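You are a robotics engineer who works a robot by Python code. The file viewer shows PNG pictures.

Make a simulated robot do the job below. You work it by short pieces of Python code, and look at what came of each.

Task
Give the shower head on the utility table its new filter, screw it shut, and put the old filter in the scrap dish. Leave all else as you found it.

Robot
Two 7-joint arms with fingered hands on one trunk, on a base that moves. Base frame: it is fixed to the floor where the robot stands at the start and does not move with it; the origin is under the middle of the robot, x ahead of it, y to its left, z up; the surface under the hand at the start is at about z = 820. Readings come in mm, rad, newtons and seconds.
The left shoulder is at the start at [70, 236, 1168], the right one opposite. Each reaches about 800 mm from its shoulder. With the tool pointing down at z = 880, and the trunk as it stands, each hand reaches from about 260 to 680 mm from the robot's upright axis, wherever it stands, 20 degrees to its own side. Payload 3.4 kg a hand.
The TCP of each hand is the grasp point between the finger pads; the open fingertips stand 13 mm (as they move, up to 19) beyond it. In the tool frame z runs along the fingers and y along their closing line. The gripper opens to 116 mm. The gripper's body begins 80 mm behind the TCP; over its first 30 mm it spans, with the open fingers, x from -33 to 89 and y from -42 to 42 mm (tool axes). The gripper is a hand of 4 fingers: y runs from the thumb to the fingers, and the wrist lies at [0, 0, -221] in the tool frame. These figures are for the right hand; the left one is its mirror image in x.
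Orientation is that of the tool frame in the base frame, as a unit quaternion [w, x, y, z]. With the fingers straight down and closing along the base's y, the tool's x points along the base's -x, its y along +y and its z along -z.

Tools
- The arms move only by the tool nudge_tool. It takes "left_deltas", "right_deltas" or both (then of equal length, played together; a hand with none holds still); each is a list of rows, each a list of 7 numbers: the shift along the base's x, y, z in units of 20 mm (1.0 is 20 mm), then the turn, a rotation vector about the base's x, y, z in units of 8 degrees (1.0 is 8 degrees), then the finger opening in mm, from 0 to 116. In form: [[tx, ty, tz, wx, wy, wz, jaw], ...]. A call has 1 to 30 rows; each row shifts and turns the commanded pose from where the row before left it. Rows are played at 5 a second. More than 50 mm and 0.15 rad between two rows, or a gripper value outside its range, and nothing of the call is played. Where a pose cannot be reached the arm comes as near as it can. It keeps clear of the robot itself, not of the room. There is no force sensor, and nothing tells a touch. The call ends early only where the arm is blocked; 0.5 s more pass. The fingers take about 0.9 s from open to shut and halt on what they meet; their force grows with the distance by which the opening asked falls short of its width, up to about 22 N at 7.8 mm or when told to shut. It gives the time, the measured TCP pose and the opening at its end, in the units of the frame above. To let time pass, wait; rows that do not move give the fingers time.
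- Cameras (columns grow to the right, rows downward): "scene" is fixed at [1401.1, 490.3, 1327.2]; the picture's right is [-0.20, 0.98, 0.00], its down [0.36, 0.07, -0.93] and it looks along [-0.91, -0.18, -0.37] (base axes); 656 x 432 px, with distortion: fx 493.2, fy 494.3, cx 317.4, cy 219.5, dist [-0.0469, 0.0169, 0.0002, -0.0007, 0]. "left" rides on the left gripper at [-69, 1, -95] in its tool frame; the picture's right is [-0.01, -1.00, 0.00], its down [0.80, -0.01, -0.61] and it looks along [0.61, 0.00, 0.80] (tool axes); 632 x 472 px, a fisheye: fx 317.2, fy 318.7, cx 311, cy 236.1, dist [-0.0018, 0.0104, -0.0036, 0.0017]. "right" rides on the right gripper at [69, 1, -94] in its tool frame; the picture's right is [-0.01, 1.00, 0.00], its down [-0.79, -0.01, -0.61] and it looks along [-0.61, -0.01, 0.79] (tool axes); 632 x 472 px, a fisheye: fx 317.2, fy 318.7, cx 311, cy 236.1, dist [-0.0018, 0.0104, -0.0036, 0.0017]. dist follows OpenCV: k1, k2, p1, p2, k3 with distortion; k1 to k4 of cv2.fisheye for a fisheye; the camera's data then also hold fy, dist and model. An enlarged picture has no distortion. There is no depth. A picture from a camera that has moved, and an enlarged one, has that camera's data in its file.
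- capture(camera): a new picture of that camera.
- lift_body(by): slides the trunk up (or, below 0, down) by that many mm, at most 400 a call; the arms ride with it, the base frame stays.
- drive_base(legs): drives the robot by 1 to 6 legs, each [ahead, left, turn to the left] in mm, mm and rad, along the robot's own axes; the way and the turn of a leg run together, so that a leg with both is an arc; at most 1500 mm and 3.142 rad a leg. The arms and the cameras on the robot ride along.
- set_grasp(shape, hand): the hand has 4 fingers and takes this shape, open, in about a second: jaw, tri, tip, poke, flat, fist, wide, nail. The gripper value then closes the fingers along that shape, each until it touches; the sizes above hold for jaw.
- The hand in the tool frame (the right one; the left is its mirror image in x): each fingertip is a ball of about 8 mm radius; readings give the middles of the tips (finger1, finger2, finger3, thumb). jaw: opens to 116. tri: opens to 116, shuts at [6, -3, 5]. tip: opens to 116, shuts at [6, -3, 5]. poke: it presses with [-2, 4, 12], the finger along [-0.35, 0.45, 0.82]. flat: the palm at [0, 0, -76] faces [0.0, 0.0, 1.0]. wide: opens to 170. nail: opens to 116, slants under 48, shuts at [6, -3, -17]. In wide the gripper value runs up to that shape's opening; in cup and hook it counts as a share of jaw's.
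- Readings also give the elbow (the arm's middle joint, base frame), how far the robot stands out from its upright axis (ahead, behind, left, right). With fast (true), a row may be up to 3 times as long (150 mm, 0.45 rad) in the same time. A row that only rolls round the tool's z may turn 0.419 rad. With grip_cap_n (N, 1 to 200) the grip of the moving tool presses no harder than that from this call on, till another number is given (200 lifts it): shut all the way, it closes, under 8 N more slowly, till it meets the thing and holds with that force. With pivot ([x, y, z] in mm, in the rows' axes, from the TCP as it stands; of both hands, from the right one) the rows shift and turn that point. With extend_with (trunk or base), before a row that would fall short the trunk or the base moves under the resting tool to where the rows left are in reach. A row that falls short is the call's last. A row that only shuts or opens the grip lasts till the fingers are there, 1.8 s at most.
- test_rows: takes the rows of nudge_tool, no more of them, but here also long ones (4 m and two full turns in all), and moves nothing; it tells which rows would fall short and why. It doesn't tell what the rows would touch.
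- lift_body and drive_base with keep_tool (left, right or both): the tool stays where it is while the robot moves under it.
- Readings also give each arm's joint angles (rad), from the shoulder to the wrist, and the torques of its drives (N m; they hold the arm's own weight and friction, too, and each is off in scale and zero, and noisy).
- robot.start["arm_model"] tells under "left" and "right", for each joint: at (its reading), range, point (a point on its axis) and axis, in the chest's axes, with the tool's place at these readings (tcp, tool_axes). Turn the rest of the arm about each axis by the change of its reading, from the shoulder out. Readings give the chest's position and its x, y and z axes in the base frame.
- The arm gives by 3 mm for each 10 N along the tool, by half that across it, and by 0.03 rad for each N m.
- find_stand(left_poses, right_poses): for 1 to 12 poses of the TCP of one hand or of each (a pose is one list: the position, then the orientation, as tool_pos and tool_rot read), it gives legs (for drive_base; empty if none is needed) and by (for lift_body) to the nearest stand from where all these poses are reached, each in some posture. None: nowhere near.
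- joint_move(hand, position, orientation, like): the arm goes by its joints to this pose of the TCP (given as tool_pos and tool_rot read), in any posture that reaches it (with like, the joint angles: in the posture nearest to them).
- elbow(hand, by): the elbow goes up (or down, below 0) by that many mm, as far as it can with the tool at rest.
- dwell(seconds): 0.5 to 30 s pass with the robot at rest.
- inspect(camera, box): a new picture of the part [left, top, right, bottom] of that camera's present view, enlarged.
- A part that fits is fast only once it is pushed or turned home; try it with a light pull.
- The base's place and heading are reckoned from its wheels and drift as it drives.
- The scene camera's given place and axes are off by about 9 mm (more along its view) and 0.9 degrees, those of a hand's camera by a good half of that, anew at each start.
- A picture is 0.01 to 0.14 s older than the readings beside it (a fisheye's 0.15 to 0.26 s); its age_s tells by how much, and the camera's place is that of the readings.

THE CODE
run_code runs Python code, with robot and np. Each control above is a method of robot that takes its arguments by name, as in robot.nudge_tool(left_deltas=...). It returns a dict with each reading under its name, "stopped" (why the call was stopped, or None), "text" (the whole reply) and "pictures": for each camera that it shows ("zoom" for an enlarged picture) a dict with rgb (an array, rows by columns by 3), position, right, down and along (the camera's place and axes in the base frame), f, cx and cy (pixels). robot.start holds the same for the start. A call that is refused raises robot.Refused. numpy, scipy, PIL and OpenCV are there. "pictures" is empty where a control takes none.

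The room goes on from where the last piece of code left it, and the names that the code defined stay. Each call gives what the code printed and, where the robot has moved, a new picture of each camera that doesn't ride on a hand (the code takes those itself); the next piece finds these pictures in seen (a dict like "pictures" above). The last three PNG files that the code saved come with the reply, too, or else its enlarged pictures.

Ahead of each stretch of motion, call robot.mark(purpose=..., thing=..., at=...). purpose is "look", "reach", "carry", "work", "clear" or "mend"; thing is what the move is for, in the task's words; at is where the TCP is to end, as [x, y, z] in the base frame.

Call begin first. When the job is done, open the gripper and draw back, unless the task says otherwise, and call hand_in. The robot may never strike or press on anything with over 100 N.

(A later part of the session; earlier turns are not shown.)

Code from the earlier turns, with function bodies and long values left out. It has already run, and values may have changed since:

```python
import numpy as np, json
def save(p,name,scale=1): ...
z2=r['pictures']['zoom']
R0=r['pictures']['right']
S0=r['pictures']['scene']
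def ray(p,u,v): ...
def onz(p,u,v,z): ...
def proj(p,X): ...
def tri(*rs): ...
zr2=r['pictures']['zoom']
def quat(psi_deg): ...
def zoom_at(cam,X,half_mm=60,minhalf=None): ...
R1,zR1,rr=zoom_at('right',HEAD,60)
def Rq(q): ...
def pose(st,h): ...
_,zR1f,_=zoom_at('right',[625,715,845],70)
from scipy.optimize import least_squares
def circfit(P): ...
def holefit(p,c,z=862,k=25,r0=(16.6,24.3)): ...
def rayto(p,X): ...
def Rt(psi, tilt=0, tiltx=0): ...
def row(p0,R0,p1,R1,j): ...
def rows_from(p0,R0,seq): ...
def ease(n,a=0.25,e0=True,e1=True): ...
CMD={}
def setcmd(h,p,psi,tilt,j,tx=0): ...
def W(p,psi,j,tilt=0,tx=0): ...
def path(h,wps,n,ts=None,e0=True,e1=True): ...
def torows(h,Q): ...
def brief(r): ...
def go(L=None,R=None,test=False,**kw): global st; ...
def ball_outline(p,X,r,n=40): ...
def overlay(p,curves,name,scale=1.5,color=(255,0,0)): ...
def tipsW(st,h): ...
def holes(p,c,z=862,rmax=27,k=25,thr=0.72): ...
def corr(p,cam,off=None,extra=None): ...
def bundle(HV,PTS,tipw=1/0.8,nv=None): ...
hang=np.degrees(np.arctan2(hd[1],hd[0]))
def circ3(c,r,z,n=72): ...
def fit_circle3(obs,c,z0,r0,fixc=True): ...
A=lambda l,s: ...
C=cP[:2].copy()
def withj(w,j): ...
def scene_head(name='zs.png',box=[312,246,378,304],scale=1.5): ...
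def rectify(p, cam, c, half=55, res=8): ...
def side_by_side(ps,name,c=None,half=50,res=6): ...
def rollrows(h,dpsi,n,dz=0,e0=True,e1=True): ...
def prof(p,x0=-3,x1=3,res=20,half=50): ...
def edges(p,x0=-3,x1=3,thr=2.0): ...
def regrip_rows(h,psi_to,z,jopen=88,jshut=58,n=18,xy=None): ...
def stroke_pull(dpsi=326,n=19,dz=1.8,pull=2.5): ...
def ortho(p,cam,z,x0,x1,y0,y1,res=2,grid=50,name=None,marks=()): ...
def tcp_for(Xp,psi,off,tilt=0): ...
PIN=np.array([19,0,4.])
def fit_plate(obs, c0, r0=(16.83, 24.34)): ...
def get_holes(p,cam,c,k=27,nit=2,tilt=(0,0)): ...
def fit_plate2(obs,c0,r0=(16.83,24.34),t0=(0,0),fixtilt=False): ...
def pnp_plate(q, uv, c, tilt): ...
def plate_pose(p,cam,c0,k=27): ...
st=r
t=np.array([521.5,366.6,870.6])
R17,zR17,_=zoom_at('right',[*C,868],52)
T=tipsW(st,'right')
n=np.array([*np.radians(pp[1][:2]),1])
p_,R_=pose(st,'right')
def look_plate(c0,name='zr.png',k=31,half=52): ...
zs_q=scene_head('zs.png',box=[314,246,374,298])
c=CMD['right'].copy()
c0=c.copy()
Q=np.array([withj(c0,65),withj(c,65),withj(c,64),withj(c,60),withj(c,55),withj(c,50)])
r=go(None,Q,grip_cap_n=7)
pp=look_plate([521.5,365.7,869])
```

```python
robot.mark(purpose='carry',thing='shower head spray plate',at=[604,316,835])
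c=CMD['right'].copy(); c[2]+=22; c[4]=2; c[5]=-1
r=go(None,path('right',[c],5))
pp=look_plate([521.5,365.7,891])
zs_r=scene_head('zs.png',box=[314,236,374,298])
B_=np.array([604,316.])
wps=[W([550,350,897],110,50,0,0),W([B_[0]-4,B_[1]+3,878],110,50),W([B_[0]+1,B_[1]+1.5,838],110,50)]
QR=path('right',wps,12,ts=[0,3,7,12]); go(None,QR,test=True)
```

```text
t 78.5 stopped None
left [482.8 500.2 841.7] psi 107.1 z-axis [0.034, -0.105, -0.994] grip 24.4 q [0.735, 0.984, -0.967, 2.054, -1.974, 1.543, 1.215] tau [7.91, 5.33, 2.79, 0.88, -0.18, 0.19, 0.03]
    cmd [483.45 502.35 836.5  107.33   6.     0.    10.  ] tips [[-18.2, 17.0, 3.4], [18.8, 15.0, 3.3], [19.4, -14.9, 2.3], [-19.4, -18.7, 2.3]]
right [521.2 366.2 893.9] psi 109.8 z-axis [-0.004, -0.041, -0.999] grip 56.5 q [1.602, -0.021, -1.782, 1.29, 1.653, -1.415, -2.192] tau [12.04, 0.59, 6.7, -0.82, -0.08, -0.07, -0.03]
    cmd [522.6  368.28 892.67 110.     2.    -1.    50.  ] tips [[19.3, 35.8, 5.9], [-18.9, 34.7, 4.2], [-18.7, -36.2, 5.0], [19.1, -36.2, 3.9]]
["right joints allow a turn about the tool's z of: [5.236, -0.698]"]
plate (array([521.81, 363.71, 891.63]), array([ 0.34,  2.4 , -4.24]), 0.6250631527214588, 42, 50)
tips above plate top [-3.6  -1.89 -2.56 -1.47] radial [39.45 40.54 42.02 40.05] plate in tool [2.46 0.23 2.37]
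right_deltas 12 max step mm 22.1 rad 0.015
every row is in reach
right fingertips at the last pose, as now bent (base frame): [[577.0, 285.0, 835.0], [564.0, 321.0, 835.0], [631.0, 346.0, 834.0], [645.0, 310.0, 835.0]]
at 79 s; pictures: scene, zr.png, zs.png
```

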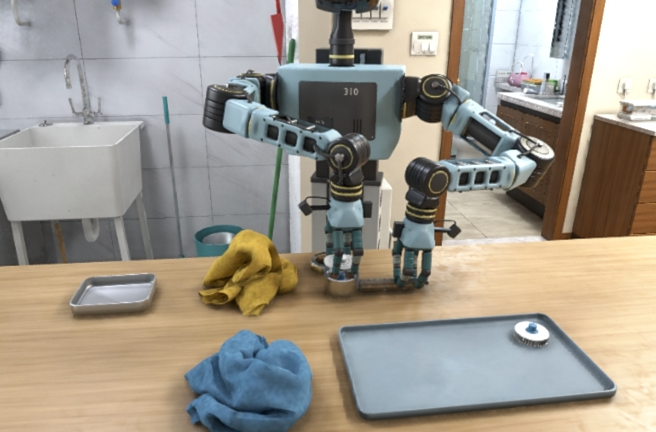

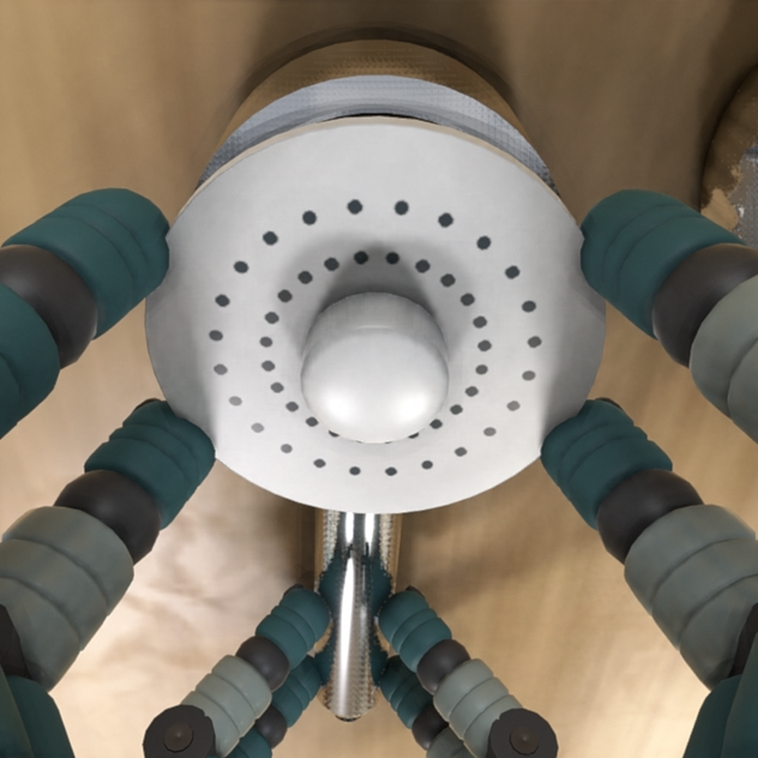

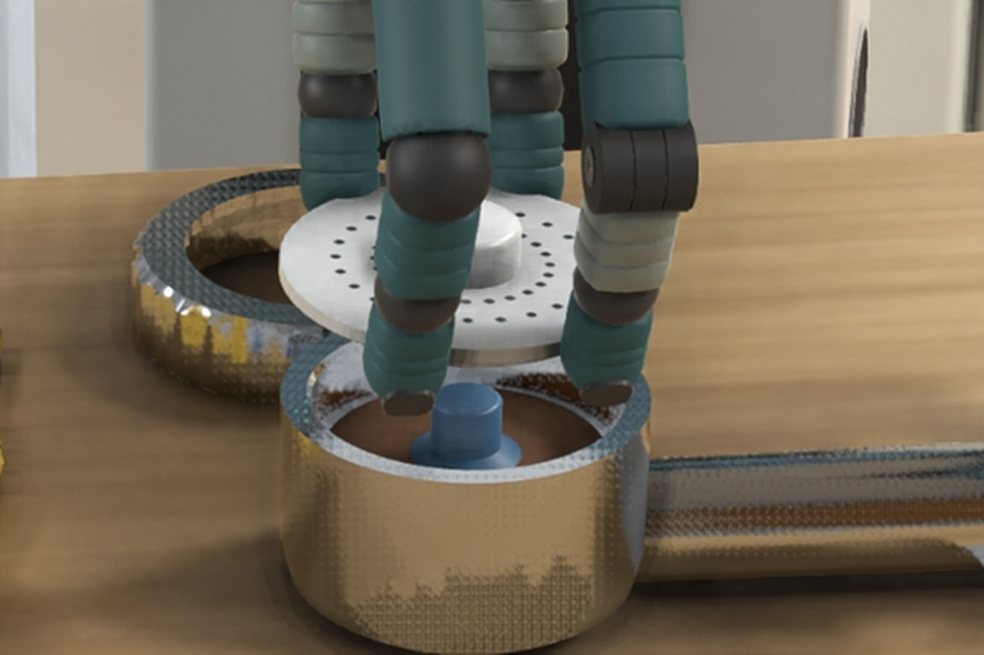

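```python
wps=[W([552,349,893],110,50,0.5,-0.3),W([B_[0]-3,B_[1]+3,874],110,50),W([B_[0]+1,B_[1]+1.5,833.5],110,50)]
QR=path('right',wps,13,ts=[0,3,7,13])
r=go(None,QR)
pp=look_plate([*B_,831])
zs_s=scene_head('zs.png',box=[285,255,375,325])
```

```text
t 81.6 stopped None
left [482.8 500.4 841.6] psi 107.2 z-axis [0.034, -0.105, -0.994] grip 24.6 q [0.735, 0.984, -0.967, 2.054, -1.974, 1.543, 1.216] tau [7.87, 4.64, 2.86, 1.02, -0.13, 0.11, -0.05]
    cmd [483.45 502.35 836.5  107.33   6.     0.    10.  ] tips [[-18.2, 17.0, 3.4], [18.8, 15.0, 3.3], [19.4, -14.9, 2.3], [-18.0, -17.6, 3.5]]
right [605.4 316.  835.1] psi 110.0 z-axis [0.001, -0.006, -1.0] grip 56.5 q [1.459, -0.009, -1.801, 0.948, 1.607, -1.319, -2.529] tau [13.47, 0.32, 5.46, -0.03, -0.13, -0.01, 0.01]
    cmd [605.  317.5 833.5 110.    0.    0.   50. ] tips [[18.6, 36.2, 4.2], [-18.9, 34.7, 4.2], [-18.7, -36.2, 5.0], [19.1, -36.2, 3.9]]
["right joints allow a turn about the tool's z of: [5.585, -0.349]"]
plate (array([605.99, 315.15, 832.72]), array([ 0.07,  0.27, -4.17]), 0.36022240189247046, 44, 52)
tips above plate top [-1.86 -1.91 -2.58 -1.42] radial [40.51 40.23 40.96 40.24] plate in tool [ 0.98 -0.27  2.38]
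at 82 s; pictures: scene, zr.png, zs.png
```

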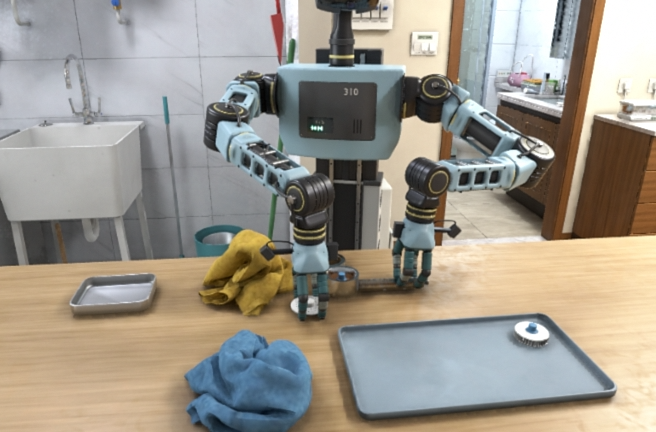

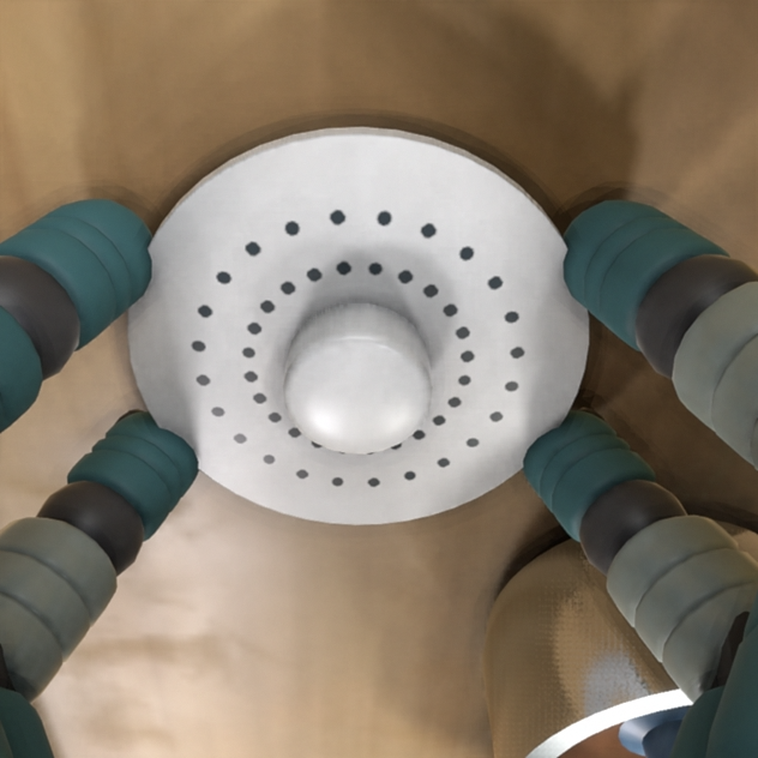

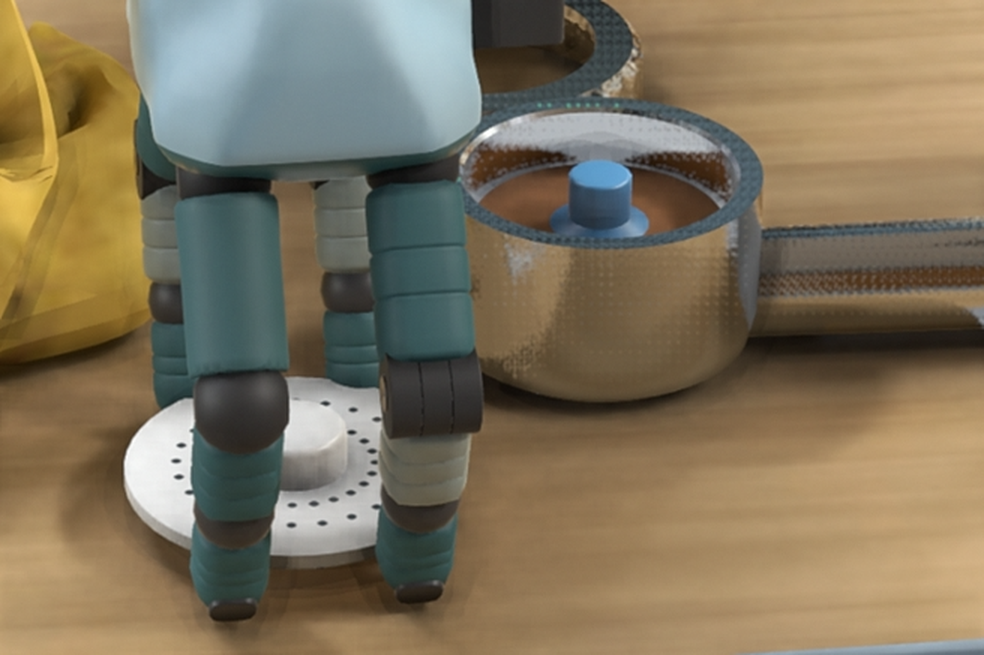

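```python
c=CMD['right'].copy()
Q=[W([c[0],c[1],z],110,j) for z,j in ((831.5,50),(830.3,50),(830.3,50),(830.3,58),(831,64),(833,70),(838,74))]
r=go(None,np.array(Q))
pp=look_plate([*B_,829]); plateB=pp
zs_t=scene_head('zs.png',box=[285,255,375,325])
z=scene_head('zs2.png',box=[320,256,364,292]); zs_bowl=z
```

```text
t 83.7 stopped None
left [482.8 500.4 841.6] psi 107.2 z-axis [0.034, -0.105, -0.994] grip 24.7 q [0.737, 0.986, -0.965, 2.056, -1.972, 1.545, 1.218] tau [7.9, 5.3, 2.8, 1.2, -0.12, 0.1, -0.02]
    cmd [483.45 502.35 836.5  107.33   6.     0.    10.  ] tips [[-18.2, 17.0, 3.4], [18.8, 15.0, 3.3], [19.4, -14.9, 2.3], [-18.0, -17.6, 3.5]]
right [603.  314.9 838.4] psi 110.0 z-axis [0.002, -0.004, -1.0] grip 73.0 q [1.487, -0.002, -1.833, 0.969, 1.644, -1.307, -2.522] tau [13.99, 0.33, 5.47, -0.74, -0.04, -0.1, 0.01]
    cmd [605.  317.5 838.  110.    0.    0.   74. ] tips [[18.5, 45.0, 3.6], [-18.8, 45.8, 5.4], [-19.1, -46.2, 5.9], [18.7, -44.5, 3.4]]
["right joints allow a turn about the tool's z of: [5.585, -0.349]"]
plate (array([603.21, 313.93, 829.25]), array([ 0.14,  0.  , -4.35]), 0.3227364370932688, 46, 56)
tips above plate top [5.51 3.52 3.29 5.98] radial [48.16 49.75 50.5  48.03] plate in tool [0.95 0.14 9.16]
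at 84 s; pictures: scene, zr.png, zs.png, zs2.png
```

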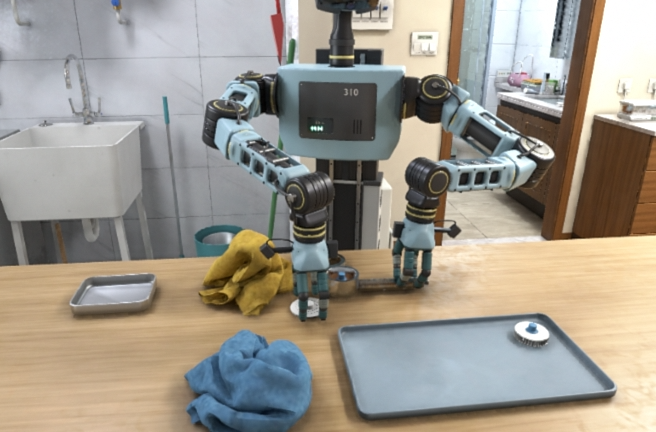

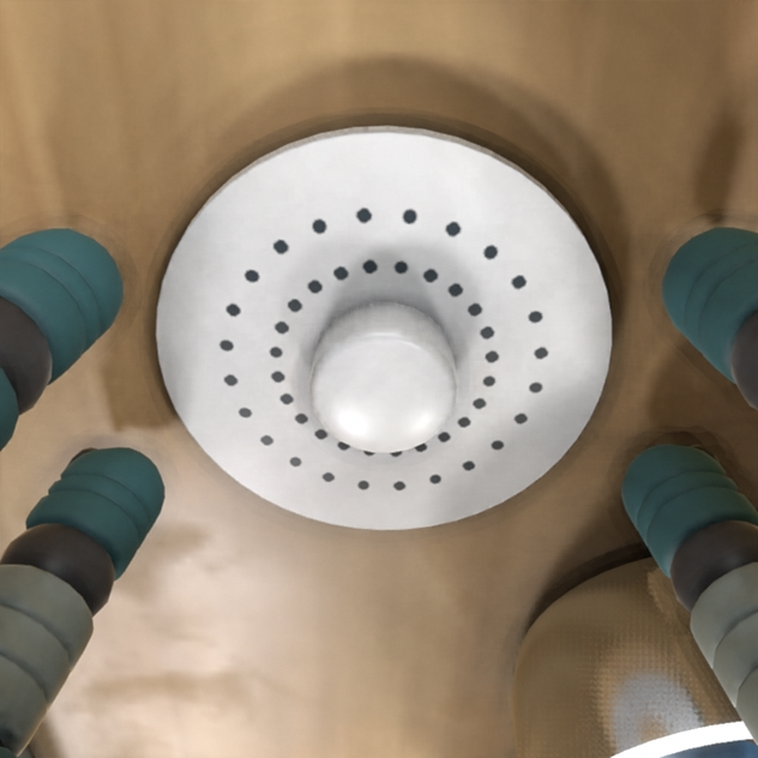

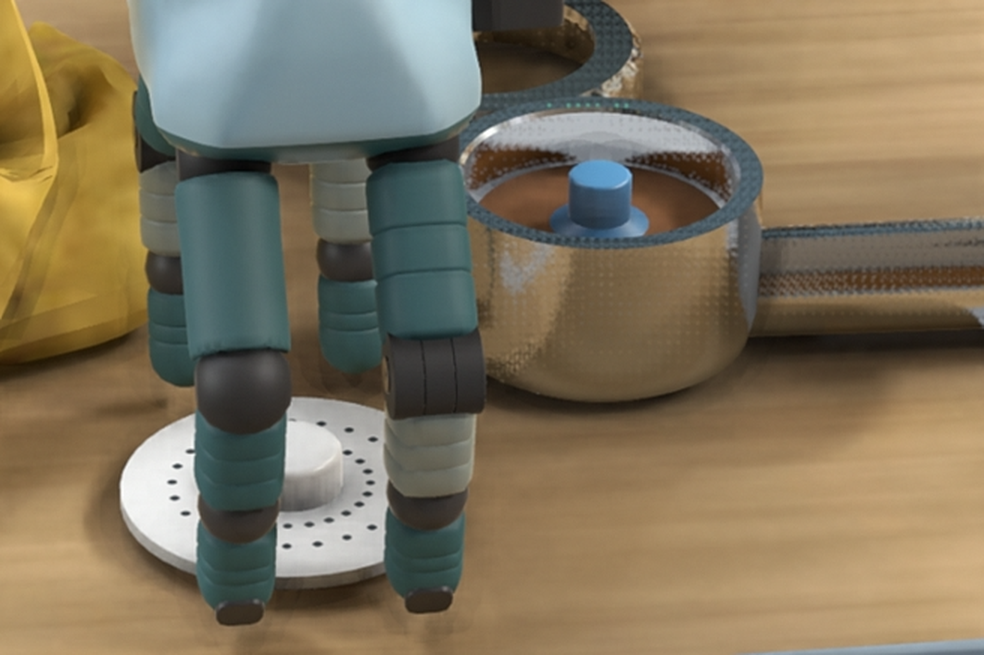

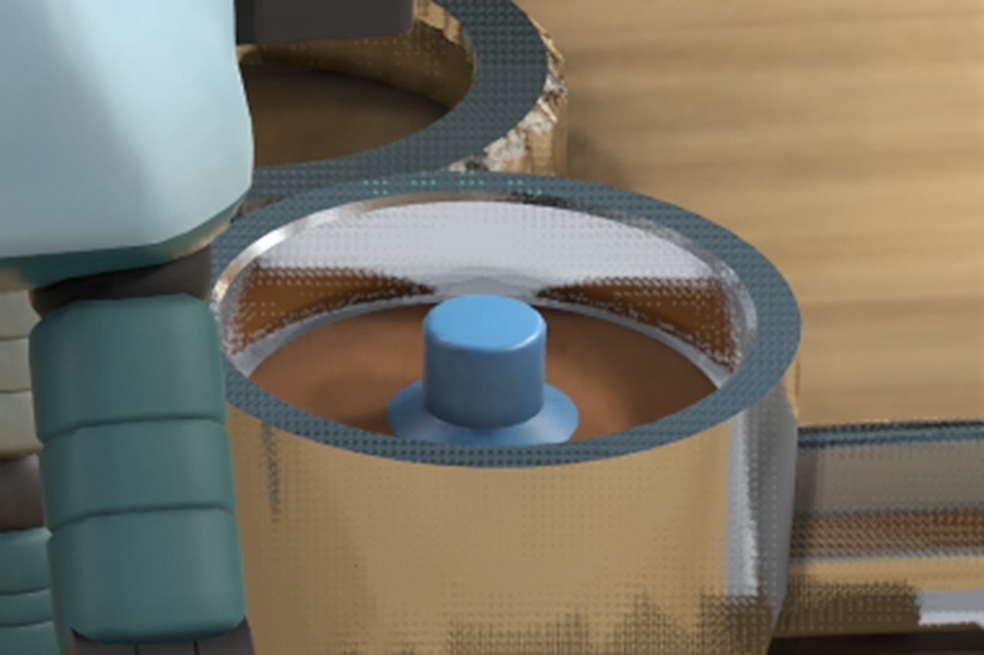

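```python
print('scene plate',plate_pose(zs_t,'scene',[603,314,828],15))
robot.mark(purpose='reach',thing='old filter',at=[516,384,871])
KN=np.array([522,366.8,859.6])
t=tcp_for(KN+[0.5,0.8,19],110,PIN,-24); print(t)
c=CMD['right'].copy()
wps=[W([c[0],c[1],868],110,70,-2),W([585,331,896],110,50,-9),W([545,365,900],110,28,-19),W(t,110,20,-24)]
QR=path('right',wps,13,ts=[0,3,6,9.5,13]); go(None,QR,test=True)
r=go(None,QR)
R18,zR18,_=zoom_at('right',KN+[0,0,8],42); save(zR18,'zr.png',1.2)
zs_u=scene_head('zs.png',box=[320,246,370,292]); print(tipsW(st,'right'))
```

```text
scene plate (array([604.66, 314.9 , 827.25]), array([ 0.09, -0.  , -3.84]), 0.09811847225210112, 22, 23)
[517.12 382.38 889.98]
right_deltas 13 max step mm 19.5 rad 0.064
every row is in reach
right fingertips at the last pose, as now bent (base frame): [[479.0, 350.0, 880.0], [466.0, 383.0, 894.0], [553.0, 414.0, 894.0], [564.0, 381.0, 880.0]]
t 86.9 stopped None
left [482.8 500.2 841.7] psi 107.1 z-axis [0.034, -0.105, -0.994] grip 24.9 q [0.738, 0.986, -0.965, 2.058, -1.97, 1.546, 1.216] tau [7.53, 4.77, 2.59, 1.09, -0.05, 0.22, 0.01]
    cmd [483.45 502.35 836.5  107.33   6.     0.    10.  ] tips [[-18.2, 17.0, 3.4], [18.8, 15.0, 3.3], [19.4, -14.9, 2.3], [-19.7, -17.6, 2.9]]
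right [517.1 380.5 891.8] psi 110.1 z-axis [-0.135, 0.386, -0.912] grip 19.0 q [1.456, 0.241, -1.646, 1.433, 1.766, -1.143, -2.37] tau [11.87, 0.0, 6.88, 0.65, 0.2, 0.17, -0.01]
    cmd [517.12 382.38 889.98 110.   -24.     0.    20.  ] tips [[19.4, 17.7, 4.3], [-18.6, 15.6, 3.6], [-18.8, -16.4, 4.0], [19.1, -17.4, 4.9]]
["right joints allow a turn about the tool's z of: [5.76, -0.524]"]
[[505.95 359.5  879.86]
 [496.13 392.52 896.05]
 [526.09 403.75 895.92]
 [538.77 371.95 879.6 ]]
at 87 s; pictures: scene, zr.png, zs.png
```

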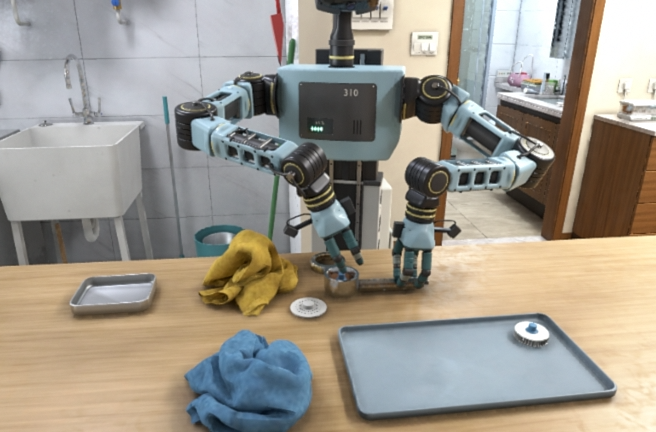

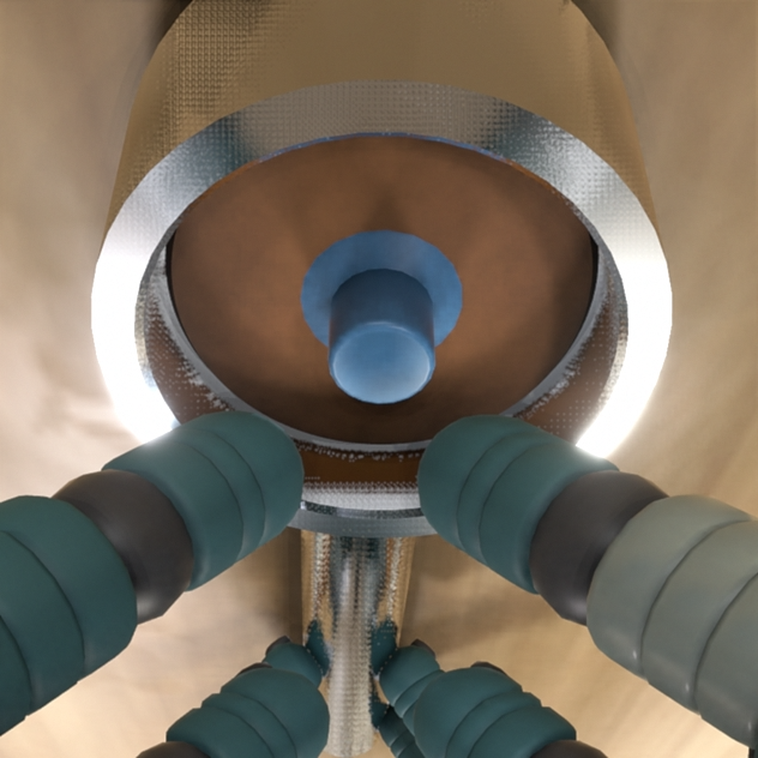

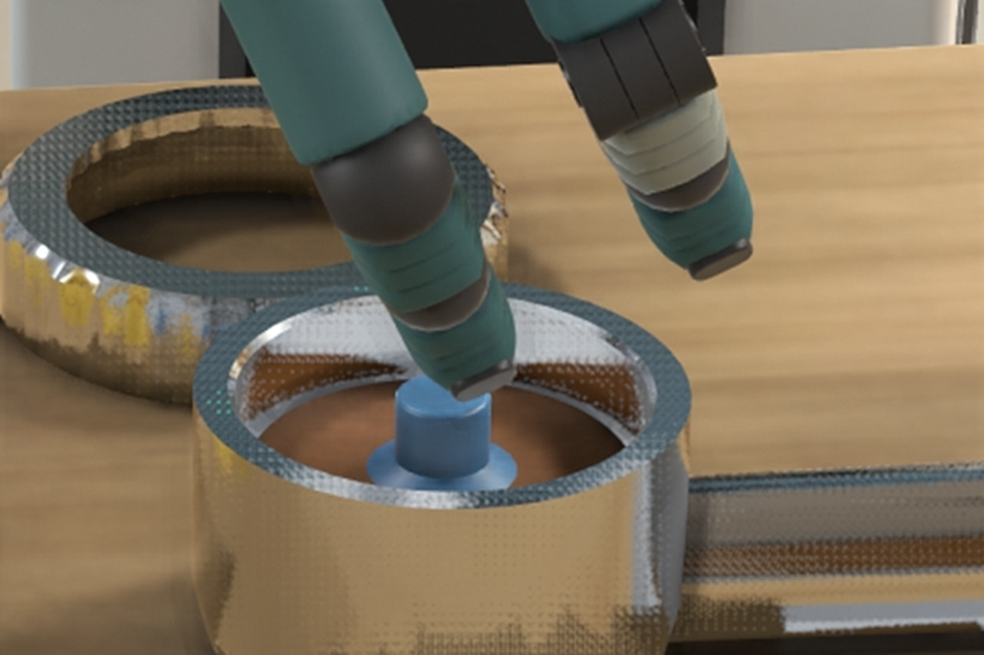

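```python
def fit_circ_known_r(obs,c0,r):
    def res(x): return [np.linalg.norm(onz(p,u,v,x[2])[:2]-x[:2])-r for p,uvs in obs for u,v in uvs]
    s=least_squares(res,c0); return s.x,np.round(s.fun,2)
qR=corr(zR18,'right'); qS=corr(zs_u,'scene')
rimR=A([(380,80),(92,310),(672,310),(370,537),(190,137),(570,135),(130,427),(625,435)],1.2)
rimS=A([(193,397),(691,398),(442,507),(300,487),(585,487),(560,296)],1.5)
for r_ in (35.3,35.7): print(fit_circ_known_r([(qR,rimR)],[522,367,863],r_),fit_circle3([(qS,rimS)],[522,367],863,35.7,fixc=False))
kt=tri(ray(qR,382/1.2,363/1.2),ray(qS,443/1.5,396/1.5)); print('knob top',kt, onz(qR,382/1.2,363/1.2,862.5))
T=tipsW(st,'right'); print('pinch',(T[0]+T[3])/2)
overlay(qS,[ball_outline(qS,X,8) for X in T],'zs.png',1.5)
overlay(qR,[ball_outline(qR,X,8) for X in T],'zr.png',1.2)
```

```text
(array([521.33, 364.08, 864.85]), array([-0.06, -0.07,  0.02, -0.31,  0.02, -0.11,  0.27,  0.24])) (array([1333.79,    0.  , 1415.18,  496.97]), array([-0.,  0., -0.,  0., -0., -0.]))
(array([521.01, 364.97, 863.86]), array([-0.06, -0.07,  0.02, -0.31,  0.02, -0.12,  0.27,  0.24])) (array([1333.79,    0.  , 1415.18,  496.97]), array([-0.,  0., -0.,  0., -0., -0.]))
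knob top (array([520.3 , 366.5 , 860.73]), [0.011664940692145182, 0.011664940692109117]) [520.87 364.92 862.5 ]
pinch [522.36 365.72 879.73]
at 87 s; pictures: zs.png, zr.png
```

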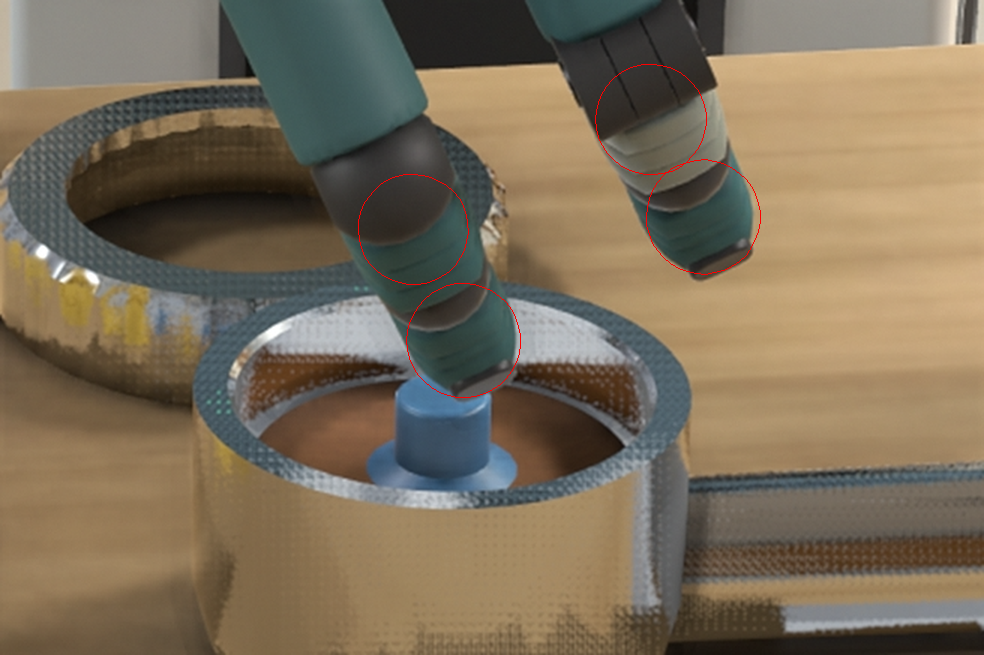

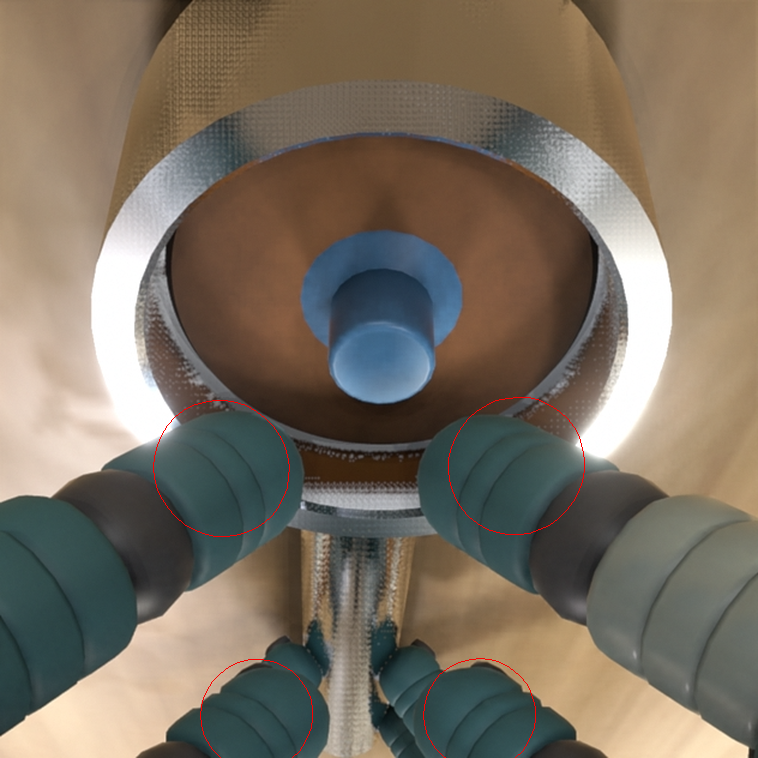

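```python
import time
time.sleep(0.4)
R18,zR18,_=zoom_at('right',KN+[0,0,8],42); qR=corr(zR18,'right'); print(zR18['position'],zR18['age_s'])
overlay(qR,[ball_outline(qR,X,8) for X in T],'zr.png',1.2)
```

```text
[551.5 284.  950.4] 0.177
at 87 s; pictures: zr.png
```

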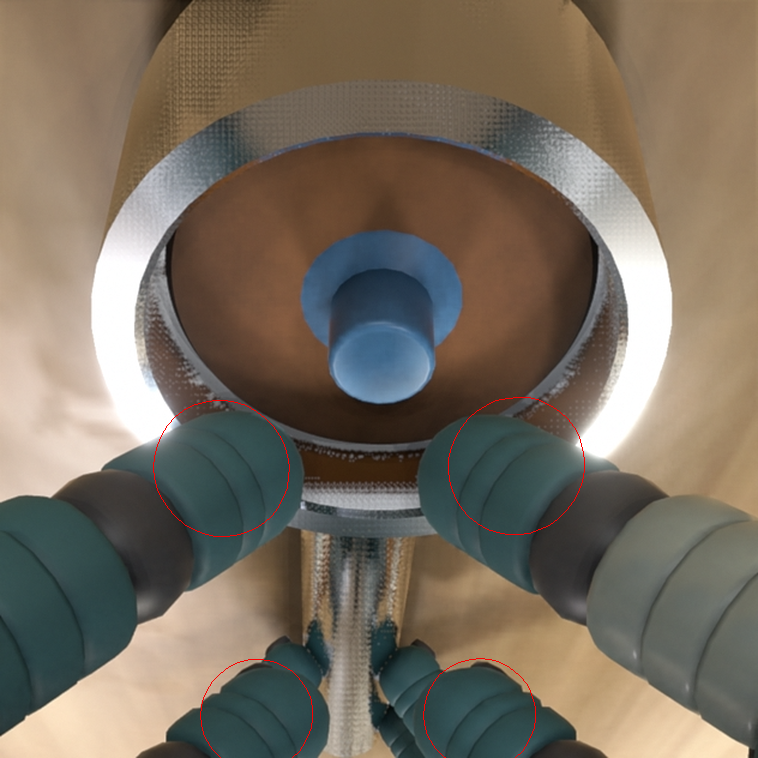

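```python
c=CMD['right'].copy(); t=c[:3]+[-2.5,-0.1,-19.6]
QR=path('right',[W(t+[0,0,15],110,24,-24),W(t,110,24,-24)],7,ts=[0,2.5,7])
r=go(None,QR)
T=tipsW(st,'right'); print(T)
R19,zR19,_=zoom_at('right',KN,42); qR=corr(zR19,'right'); overlay(qR,[ball_outline(qR,X,8) for X in T],'zr.png',1.2)
zs_v=scene_head(None,box=[320,250,370,294]); qS=corr(zs_v,'scene'); overlay(qS,[ball_outline(qS,X,8) for X in T],'zs.png',1.5)
```

```text
t 88.9 stopped None
left [482.8 500.2 841.7] psi 107.1 z-axis [0.034, -0.105, -0.994] grip 24.9 q [0.738, 0.986, -0.965, 2.058, -1.97, 1.546, 1.216] tau [7.62, 5.14, 2.65, 0.91, -0.09, 0.18, 0.02]
    cmd [483.45 502.35 836.5  107.33   6.     0.    10.  ] tips [[-18.2, 17.0, 3.4], [18.8, 15.0, 3.3], [19.4, -14.9, 2.3], [-19.7, -17.6, 2.9]]
right [514.7 379.8 871.4] psi 110.0 z-axis [-0.137, 0.385, -0.913] grip 22.6 q [1.419, 0.239, -1.663, 1.429, 1.737, -1.115, -2.374] tau [11.43, -0.33, 5.88, 0.78, 0.28, -0.18, -0.01]
    cmd [514.62 382.28 870.38 110.   -24.     0.    24.  ] tips [[18.6, 17.8, 4.1], [-19.2, 20.4, 5.0], [-19.3, -19.5, 4.8], [19.0, -19.8, 5.3]]
["right joints allow a turn about the tool's z of: [5.76, -0.524]"]
[[503.22 359.35 860.01]
 [488.84 391.23 874.61]
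 [526.34 404.85 874.96]
 [538.53 372.3  858.87]]
at 89 s; pictures: scene, zr.png, zs.png
```

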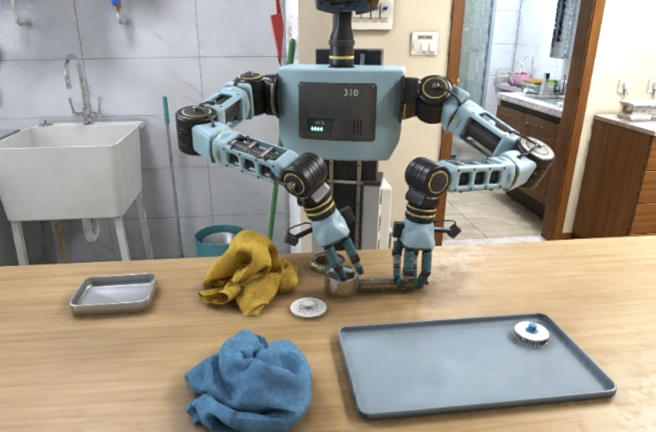

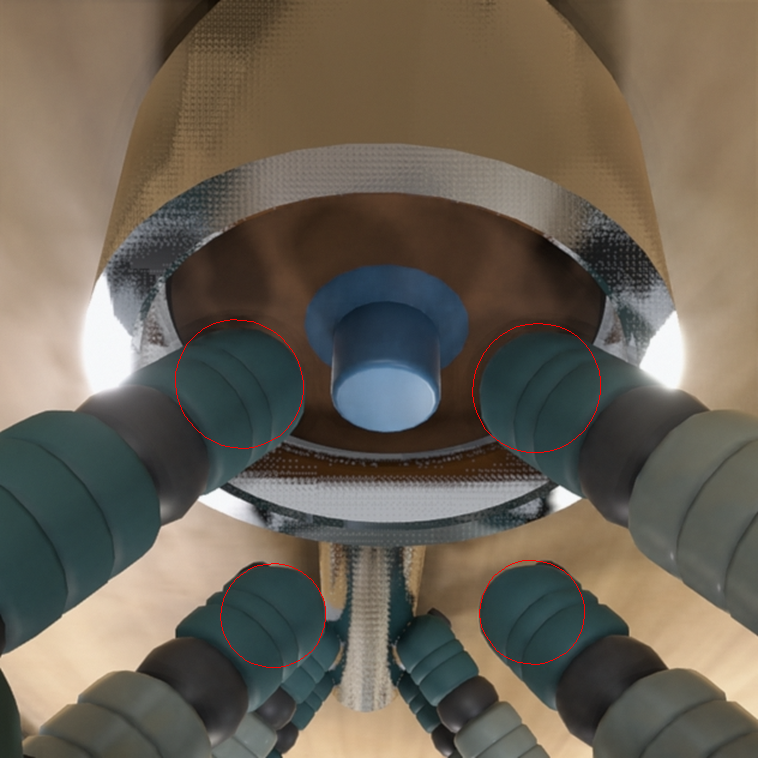

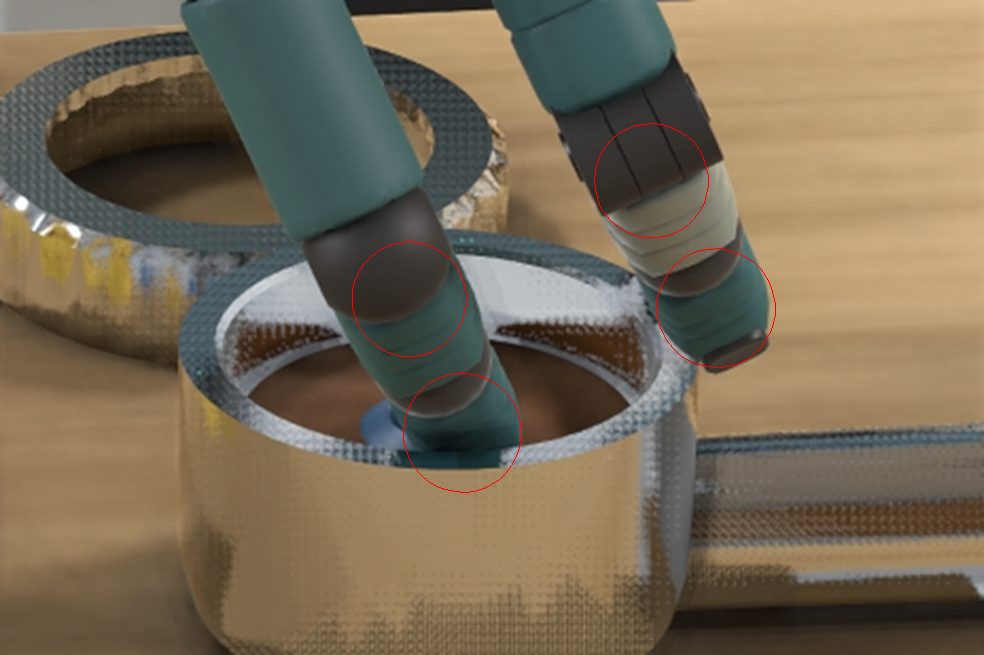

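```python
c=CMD['right'].copy(); c[:3]+=[0.5,0.2,-0.8]
r=go(None,np.array([withj(c,j) for j in (20,15,9,4)]),grip_cap_n=7)
T=tipsW(st,'right'); print(T)
R20,zR20,_=zoom_at('right',KN,42); save(zR20,'zr0.png',1.2)
robot.mark(purpose='carry',thing='old filter',at=[640,-70,850])
c=CMD['right'].copy(); c[2]+=34
r=go(None,path('right',[c],7))
T=tipsW(st,'right'); print(T)
R21,zR21,_=zoom_at('right',(T[0]+T[3])/2,42); save(zR21,'zr.png',1.2)
zs_w=scene_head('zs.png',box=[316,240,374,294])
```

```text
t 90.1 stopped None
left [482.7 500.2 841.7] psi 107.0 z-axis [0.034, -0.105, -0.994] grip 24.9 q [0.738, 0.986, -0.965, 2.058, -1.97, 1.548, 1.216] tau [7.6, 5.01, 2.72, 0.97, -0.09, 0.14, 0.02]
    cmd [483.45 502.35 836.5  107.33   6.     0.    10.  ] tips [[-18.2, 17.0, 3.4], [18.8, 15.0, 3.3], [19.4, -14.9, 2.3], [-19.7, -17.6, 2.9]]
right [515.5 379.8 871.1] psi 110.1 z-axis [-0.135, 0.386, -0.912] grip 13.3 q [1.417, 0.236, -1.663, 1.424, 1.737, -1.114, -2.377] tau [12.66, -0.09, 6.78, 0.76, 0.1, 0.11, 0.01]
    cmd [515.12 382.48 869.58 110.   -24.     0.     4.  ] tips [[18.8, 12.4, 4.4], [-19.0, 7.2, 1.5], [-19.2, -6.7, 1.3], [18.8, -13.1, 4.6]]
["right joints allow a turn about the tool's z of: [5.76, -0.524]"]
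[[509.13 361.16 859.33]
 [502.58 394.21 877.47]
 [515.62 399.04 877.8 ]
 [533.07 369.93 859.27]]
t 91.9 stopped None
left [482.7 500.2 841.7] psi 107.0 z-axis [0.034, -0.105, -0.994] grip 24.9 q [0.737, 0.984, -0.967, 2.056, -1.972, 1.545, 1.216] tau [7.8, 4.89, 2.9, 0.85, -0.15, 0.16, -0.01]
    cmd [483.45 502.35 836.5  107.33   6.     0.    10.  ] tips [[-18.2, 17.0, 3.4], [18.8, 15.0, 3.3], [19.4, -14.9, 2.3], [-19.7, -17.6, 2.9]]
right [514.7 379.4 903.8] psi 109.9 z-axis [-0.133, 0.385, -0.913] grip 12.8 q [1.475, 0.25, -1.637, 1.457, 1.775, -1.155, -2.351] tau [13.22, -0.41, 7.5, 0.04, 0.22, 0.11, -0.04]
    cmd [515.12 382.48 903.58 110.   -24.     0.     4.  ] tips [[18.8, 12.4, 4.4], [-19.0, 7.2, 1.5], [-19.2, -6.7, 1.3], [18.8, -13.1, 4.6]]
["right joints allow a turn about the tool's z of: [5.76, -0.524]"]
[[508.28 360.76 892.05]
 [501.82 393.86 910.14]
 [514.87 398.65 910.48]
 [532.26 369.46 892.  ]]
at 92 s; pictures: scene, zr0.png, zr.png, zs.png
```

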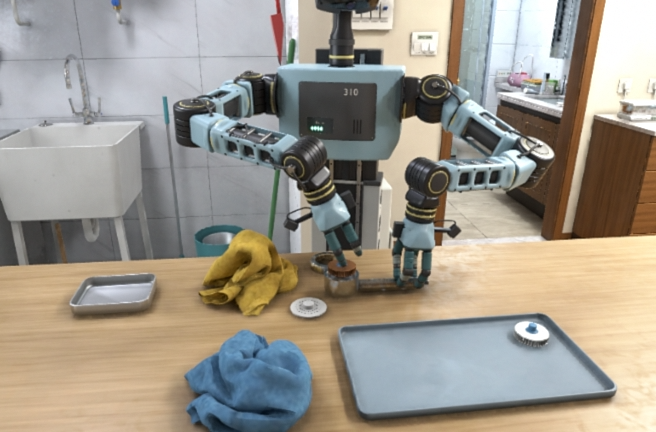

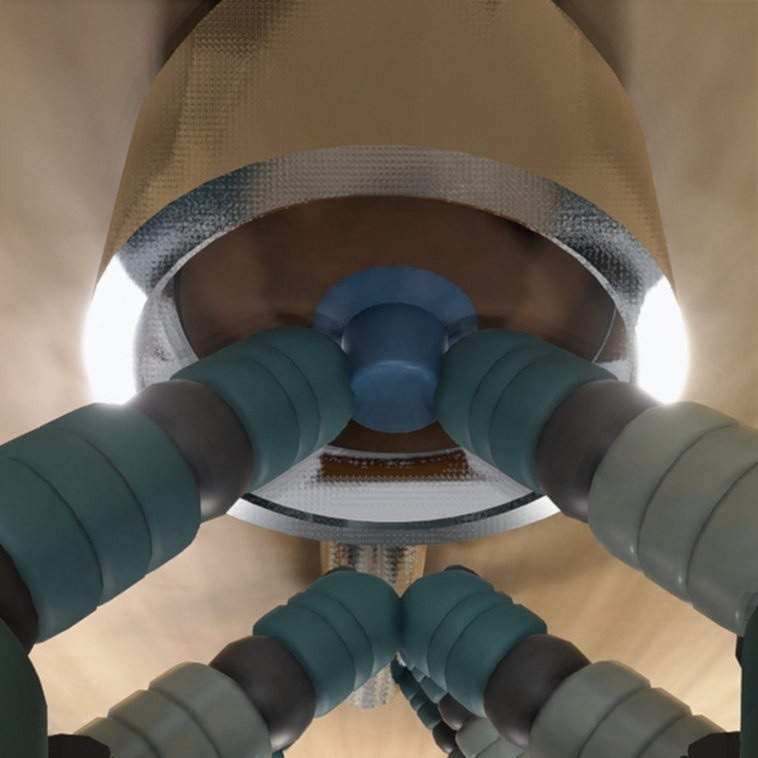

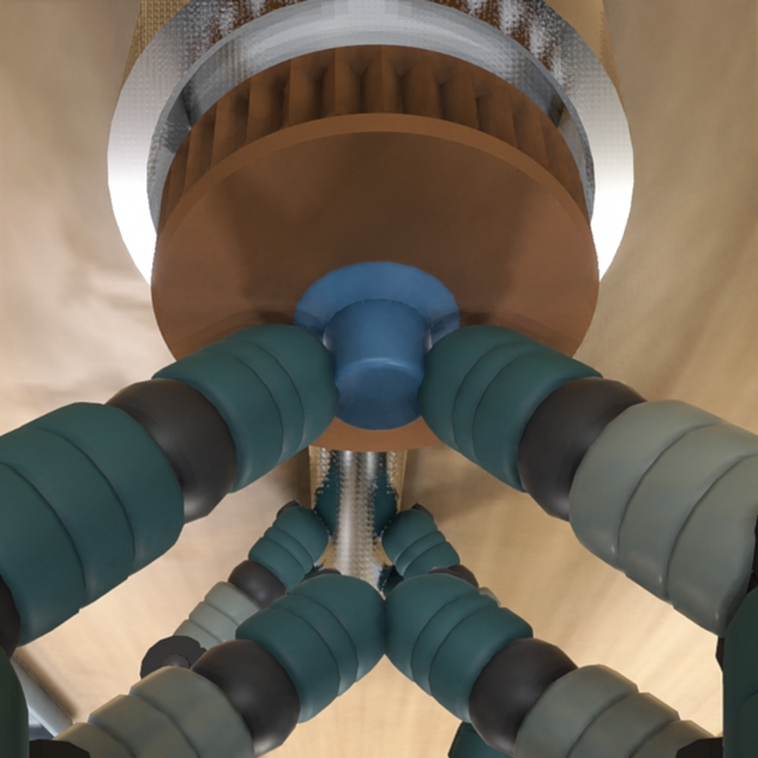

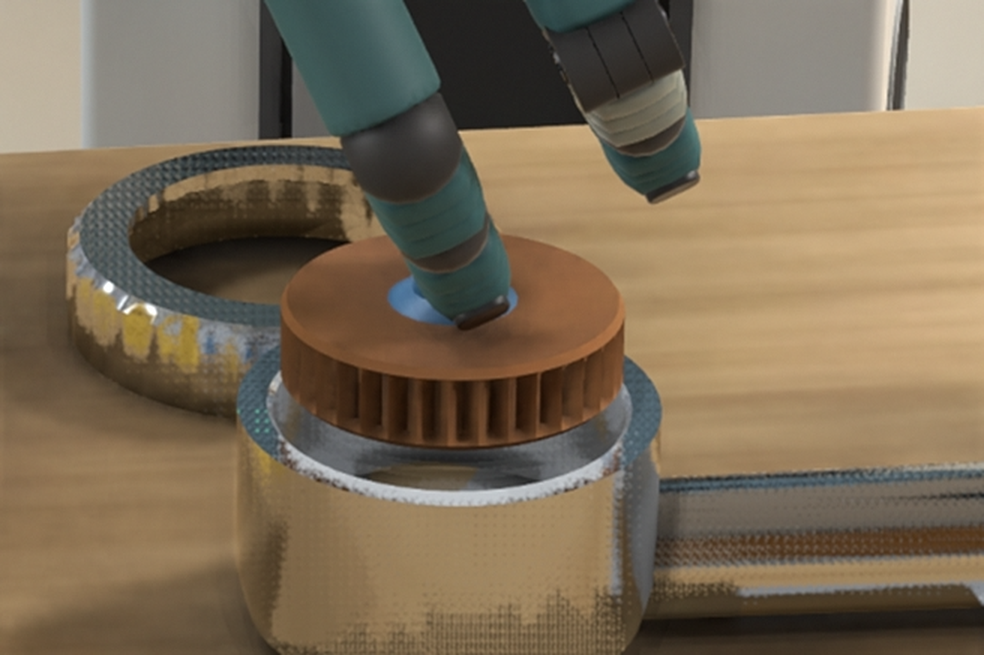

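```python
cS0=corr(S0,'scene'); cR1=corr(R1,'right'); cR0=corr(R0,'right')
for z in (900,920,940): print('cloth top',onz(cS0,247,229,z))
dc=[tri(ray(cS0,*a),ray(cR0,b[0]/1.6,b[1]/1.6)) for a,b in (((70,305),(345,372)),((82,277),(292,288)),((156,275),(413,236)),((151,303),(462,328)))]
print(dc); DISH=np.mean([d[0] for d in dc],0); print(DISH)
nf=tri(ray(corr(z2,'scene'),328,157),ray(corr(zr2,'right'),693/1.5,526/1.5)); print('new knob',nf)
save(zR1f,'zf.png',1.0)
PINL=np.array([-19,0,4.])
def pinR(X,psi,j,tilt=-24): return W(tcp_for(X,psi,PIN,tilt),psi,j,tilt)
def pinL(X,psi,j,tilt=24): return W(tcp_for(X,psi,PINL,tilt),psi,j,tilt)
wR=[pinR([524,352,945],107,4),pinR([552,255,985],97,4),pinR([600,90,985],78,4),pinR([636,-45,925],64,4),pinR([DISH[0],DISH[1],849.5],60,4)]
QR=path('right',wR,21,ts=[0,2.2,5,9,13,17])
l=CMD['left'].copy()
wL=[W(l[:3]+[0,0,4],hang,36,6),W(l[:3]+[0,0,14],hang,50,6),W(l[:3]+[8,14,55],hang,50,8),W([560,615,915],hang,40,17),pinL(nf[0]+[0,0,30],hang,32)]
QL=path('left',wL,21,ts=[0,1.5,3,6,11,17])
go(QL,QR,test=True)
```

```text
cloth top [419.96 130.07 900.  ]
cloth top [465.85 146.99 920.  ]
cloth top [511.73 163.91 940.  ]
[(array([ 721.29, -120.41,  844.7 ]), [2.0603774478045773, 2.0603774478045724]), (array([ 619.94, -161.89,  845.24]), [6.311832512855544, 6.311832512855717]), (array([569.97, -27.25, 842.07]), [1.5803610151839882, 1.5803610151840286]), (array([670.12,  13.71, 837.52]), [3.3175021554369857, 3.3175021554370123])]
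[645.33 -73.96 842.38]
new knob (array([628.74, 722.2 , 854.41]), [1.6284315298753316, 1.6284315298754515])
left_deltas 21 max step mm 27.5 rad 0.034
right_deltas 21 max step mm 42.6 rad 0.083
every row is in reach
left fingertips at the last pose, as now bent (base frame): [[611.0, 716.0, 887.0], [623.0, 684.0, 902.0], [652.0, 693.0, 903.0], [644.0, 727.0, 887.0]]
right fingertips at the last pose, as now bent (base frame): [[634.0, -70.0, 850.0], [655.0, -44.0, 869.0], [667.0, -51.0, 869.0], [656.0, -83.0, 851.0]]
at 92 s; pictures: scene, zf.png
```

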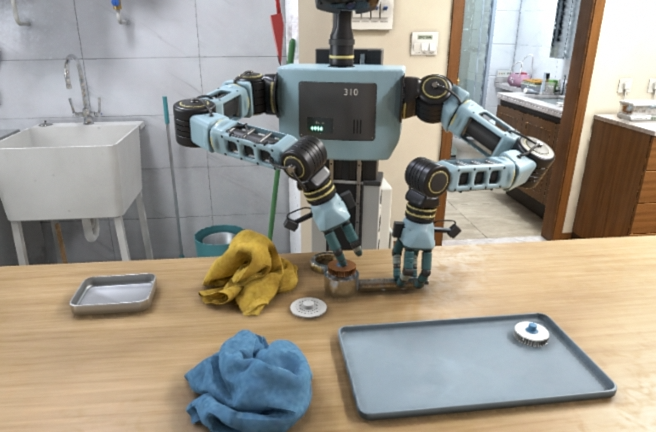

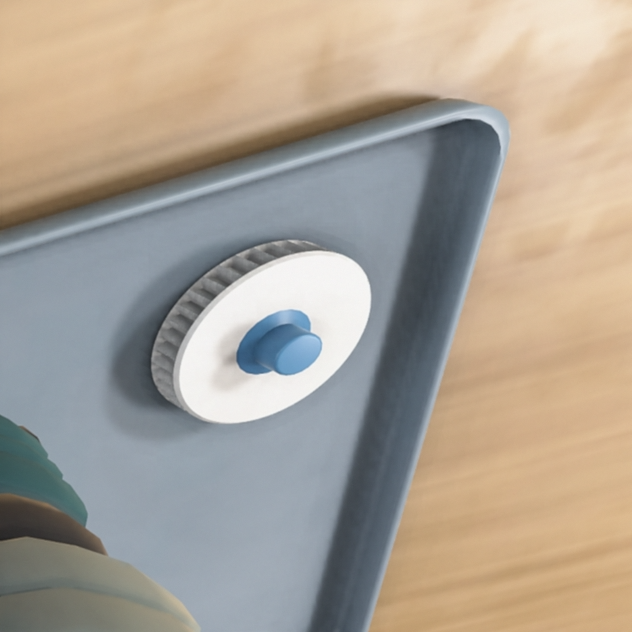

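```python
robot.mark(purpose='carry',thing='old filter (right hand); new filter (left hand reaches)',at=[float(v) for v in QR[-1][:3]])
r=go(QL,QR)
T=tipsW(st,'right'); print(T)
R22,zR22,_=zoom_at('right',(T[0]+T[3])/2,70); save(R22,'r.png',1.3)
zs_x=scene_head('zs.png',box=[62,245,172,325])
TL=tipsW(st,'left'); print(TL)
L4,zL4,_=zoom_at('left',nf[0]+[0,0,5],45); qL=corr(zL4,'left'); overlay(qL,[ball_outline(qL,X,8) for X in TL],'zl.png',1.2)
```

```text
t 96.9 stopped None
left [631.4 707.7 898.7] psi 107.2 z-axis [0.116, -0.387, -0.915] grip 31.3 q [0.986, 0.93, -0.747, 1.005, -1.628, 1.564, 0.23] tau [17.08, 6.01, 4.94, 2.14, 0.28, -0.04, -0.02]
    cmd [633.43 707.18 895.79 107.33  24.     0.    32.  ] tips [[-18.6, 24.0, 5.0], [19.0, 23.7, 5.2], [18.6, -24.1, 4.8], [-19.0, -24.4, 5.2]]
right [654.9 -63.2 861. ] psi 60.1 z-axis [0.203, 0.355, -0.913] grip 12.9 q [1.358, 0.988, -1.581, 1.114, 1.922, -1.114, -2.621] tau [11.33, 2.58, 6.21, 0.41, 0.2, 0.12, -0.04]
    cmd [653.19 -60.34 860.88  60.   -24.     0.     4.  ] tips [[18.8, 12.4, 4.4], [-19.0, 7.2, 1.5], [-19.2, -6.7, 1.3], [18.8, -13.1, 4.6]]
["left joints allow a turn about the tool's z of: [3.142, -2.793]", "right joints allow a turn about the tool's z of: [5.76, -0.349]"]
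[[636.49 -70.33 849.3 ]
 [657.61 -44.05 867.41]
 [669.71 -50.89 867.66]
 [658.64 -82.97 849.11]]
[[604.01 714.97 886.69]
 [614.48 682.12 901.7 ]
 [660.02 696.67 901.74]
 [650.19 729.46 886.18]]
at 97 s; pictures: scene, r.png, zs.png, zl.png
```

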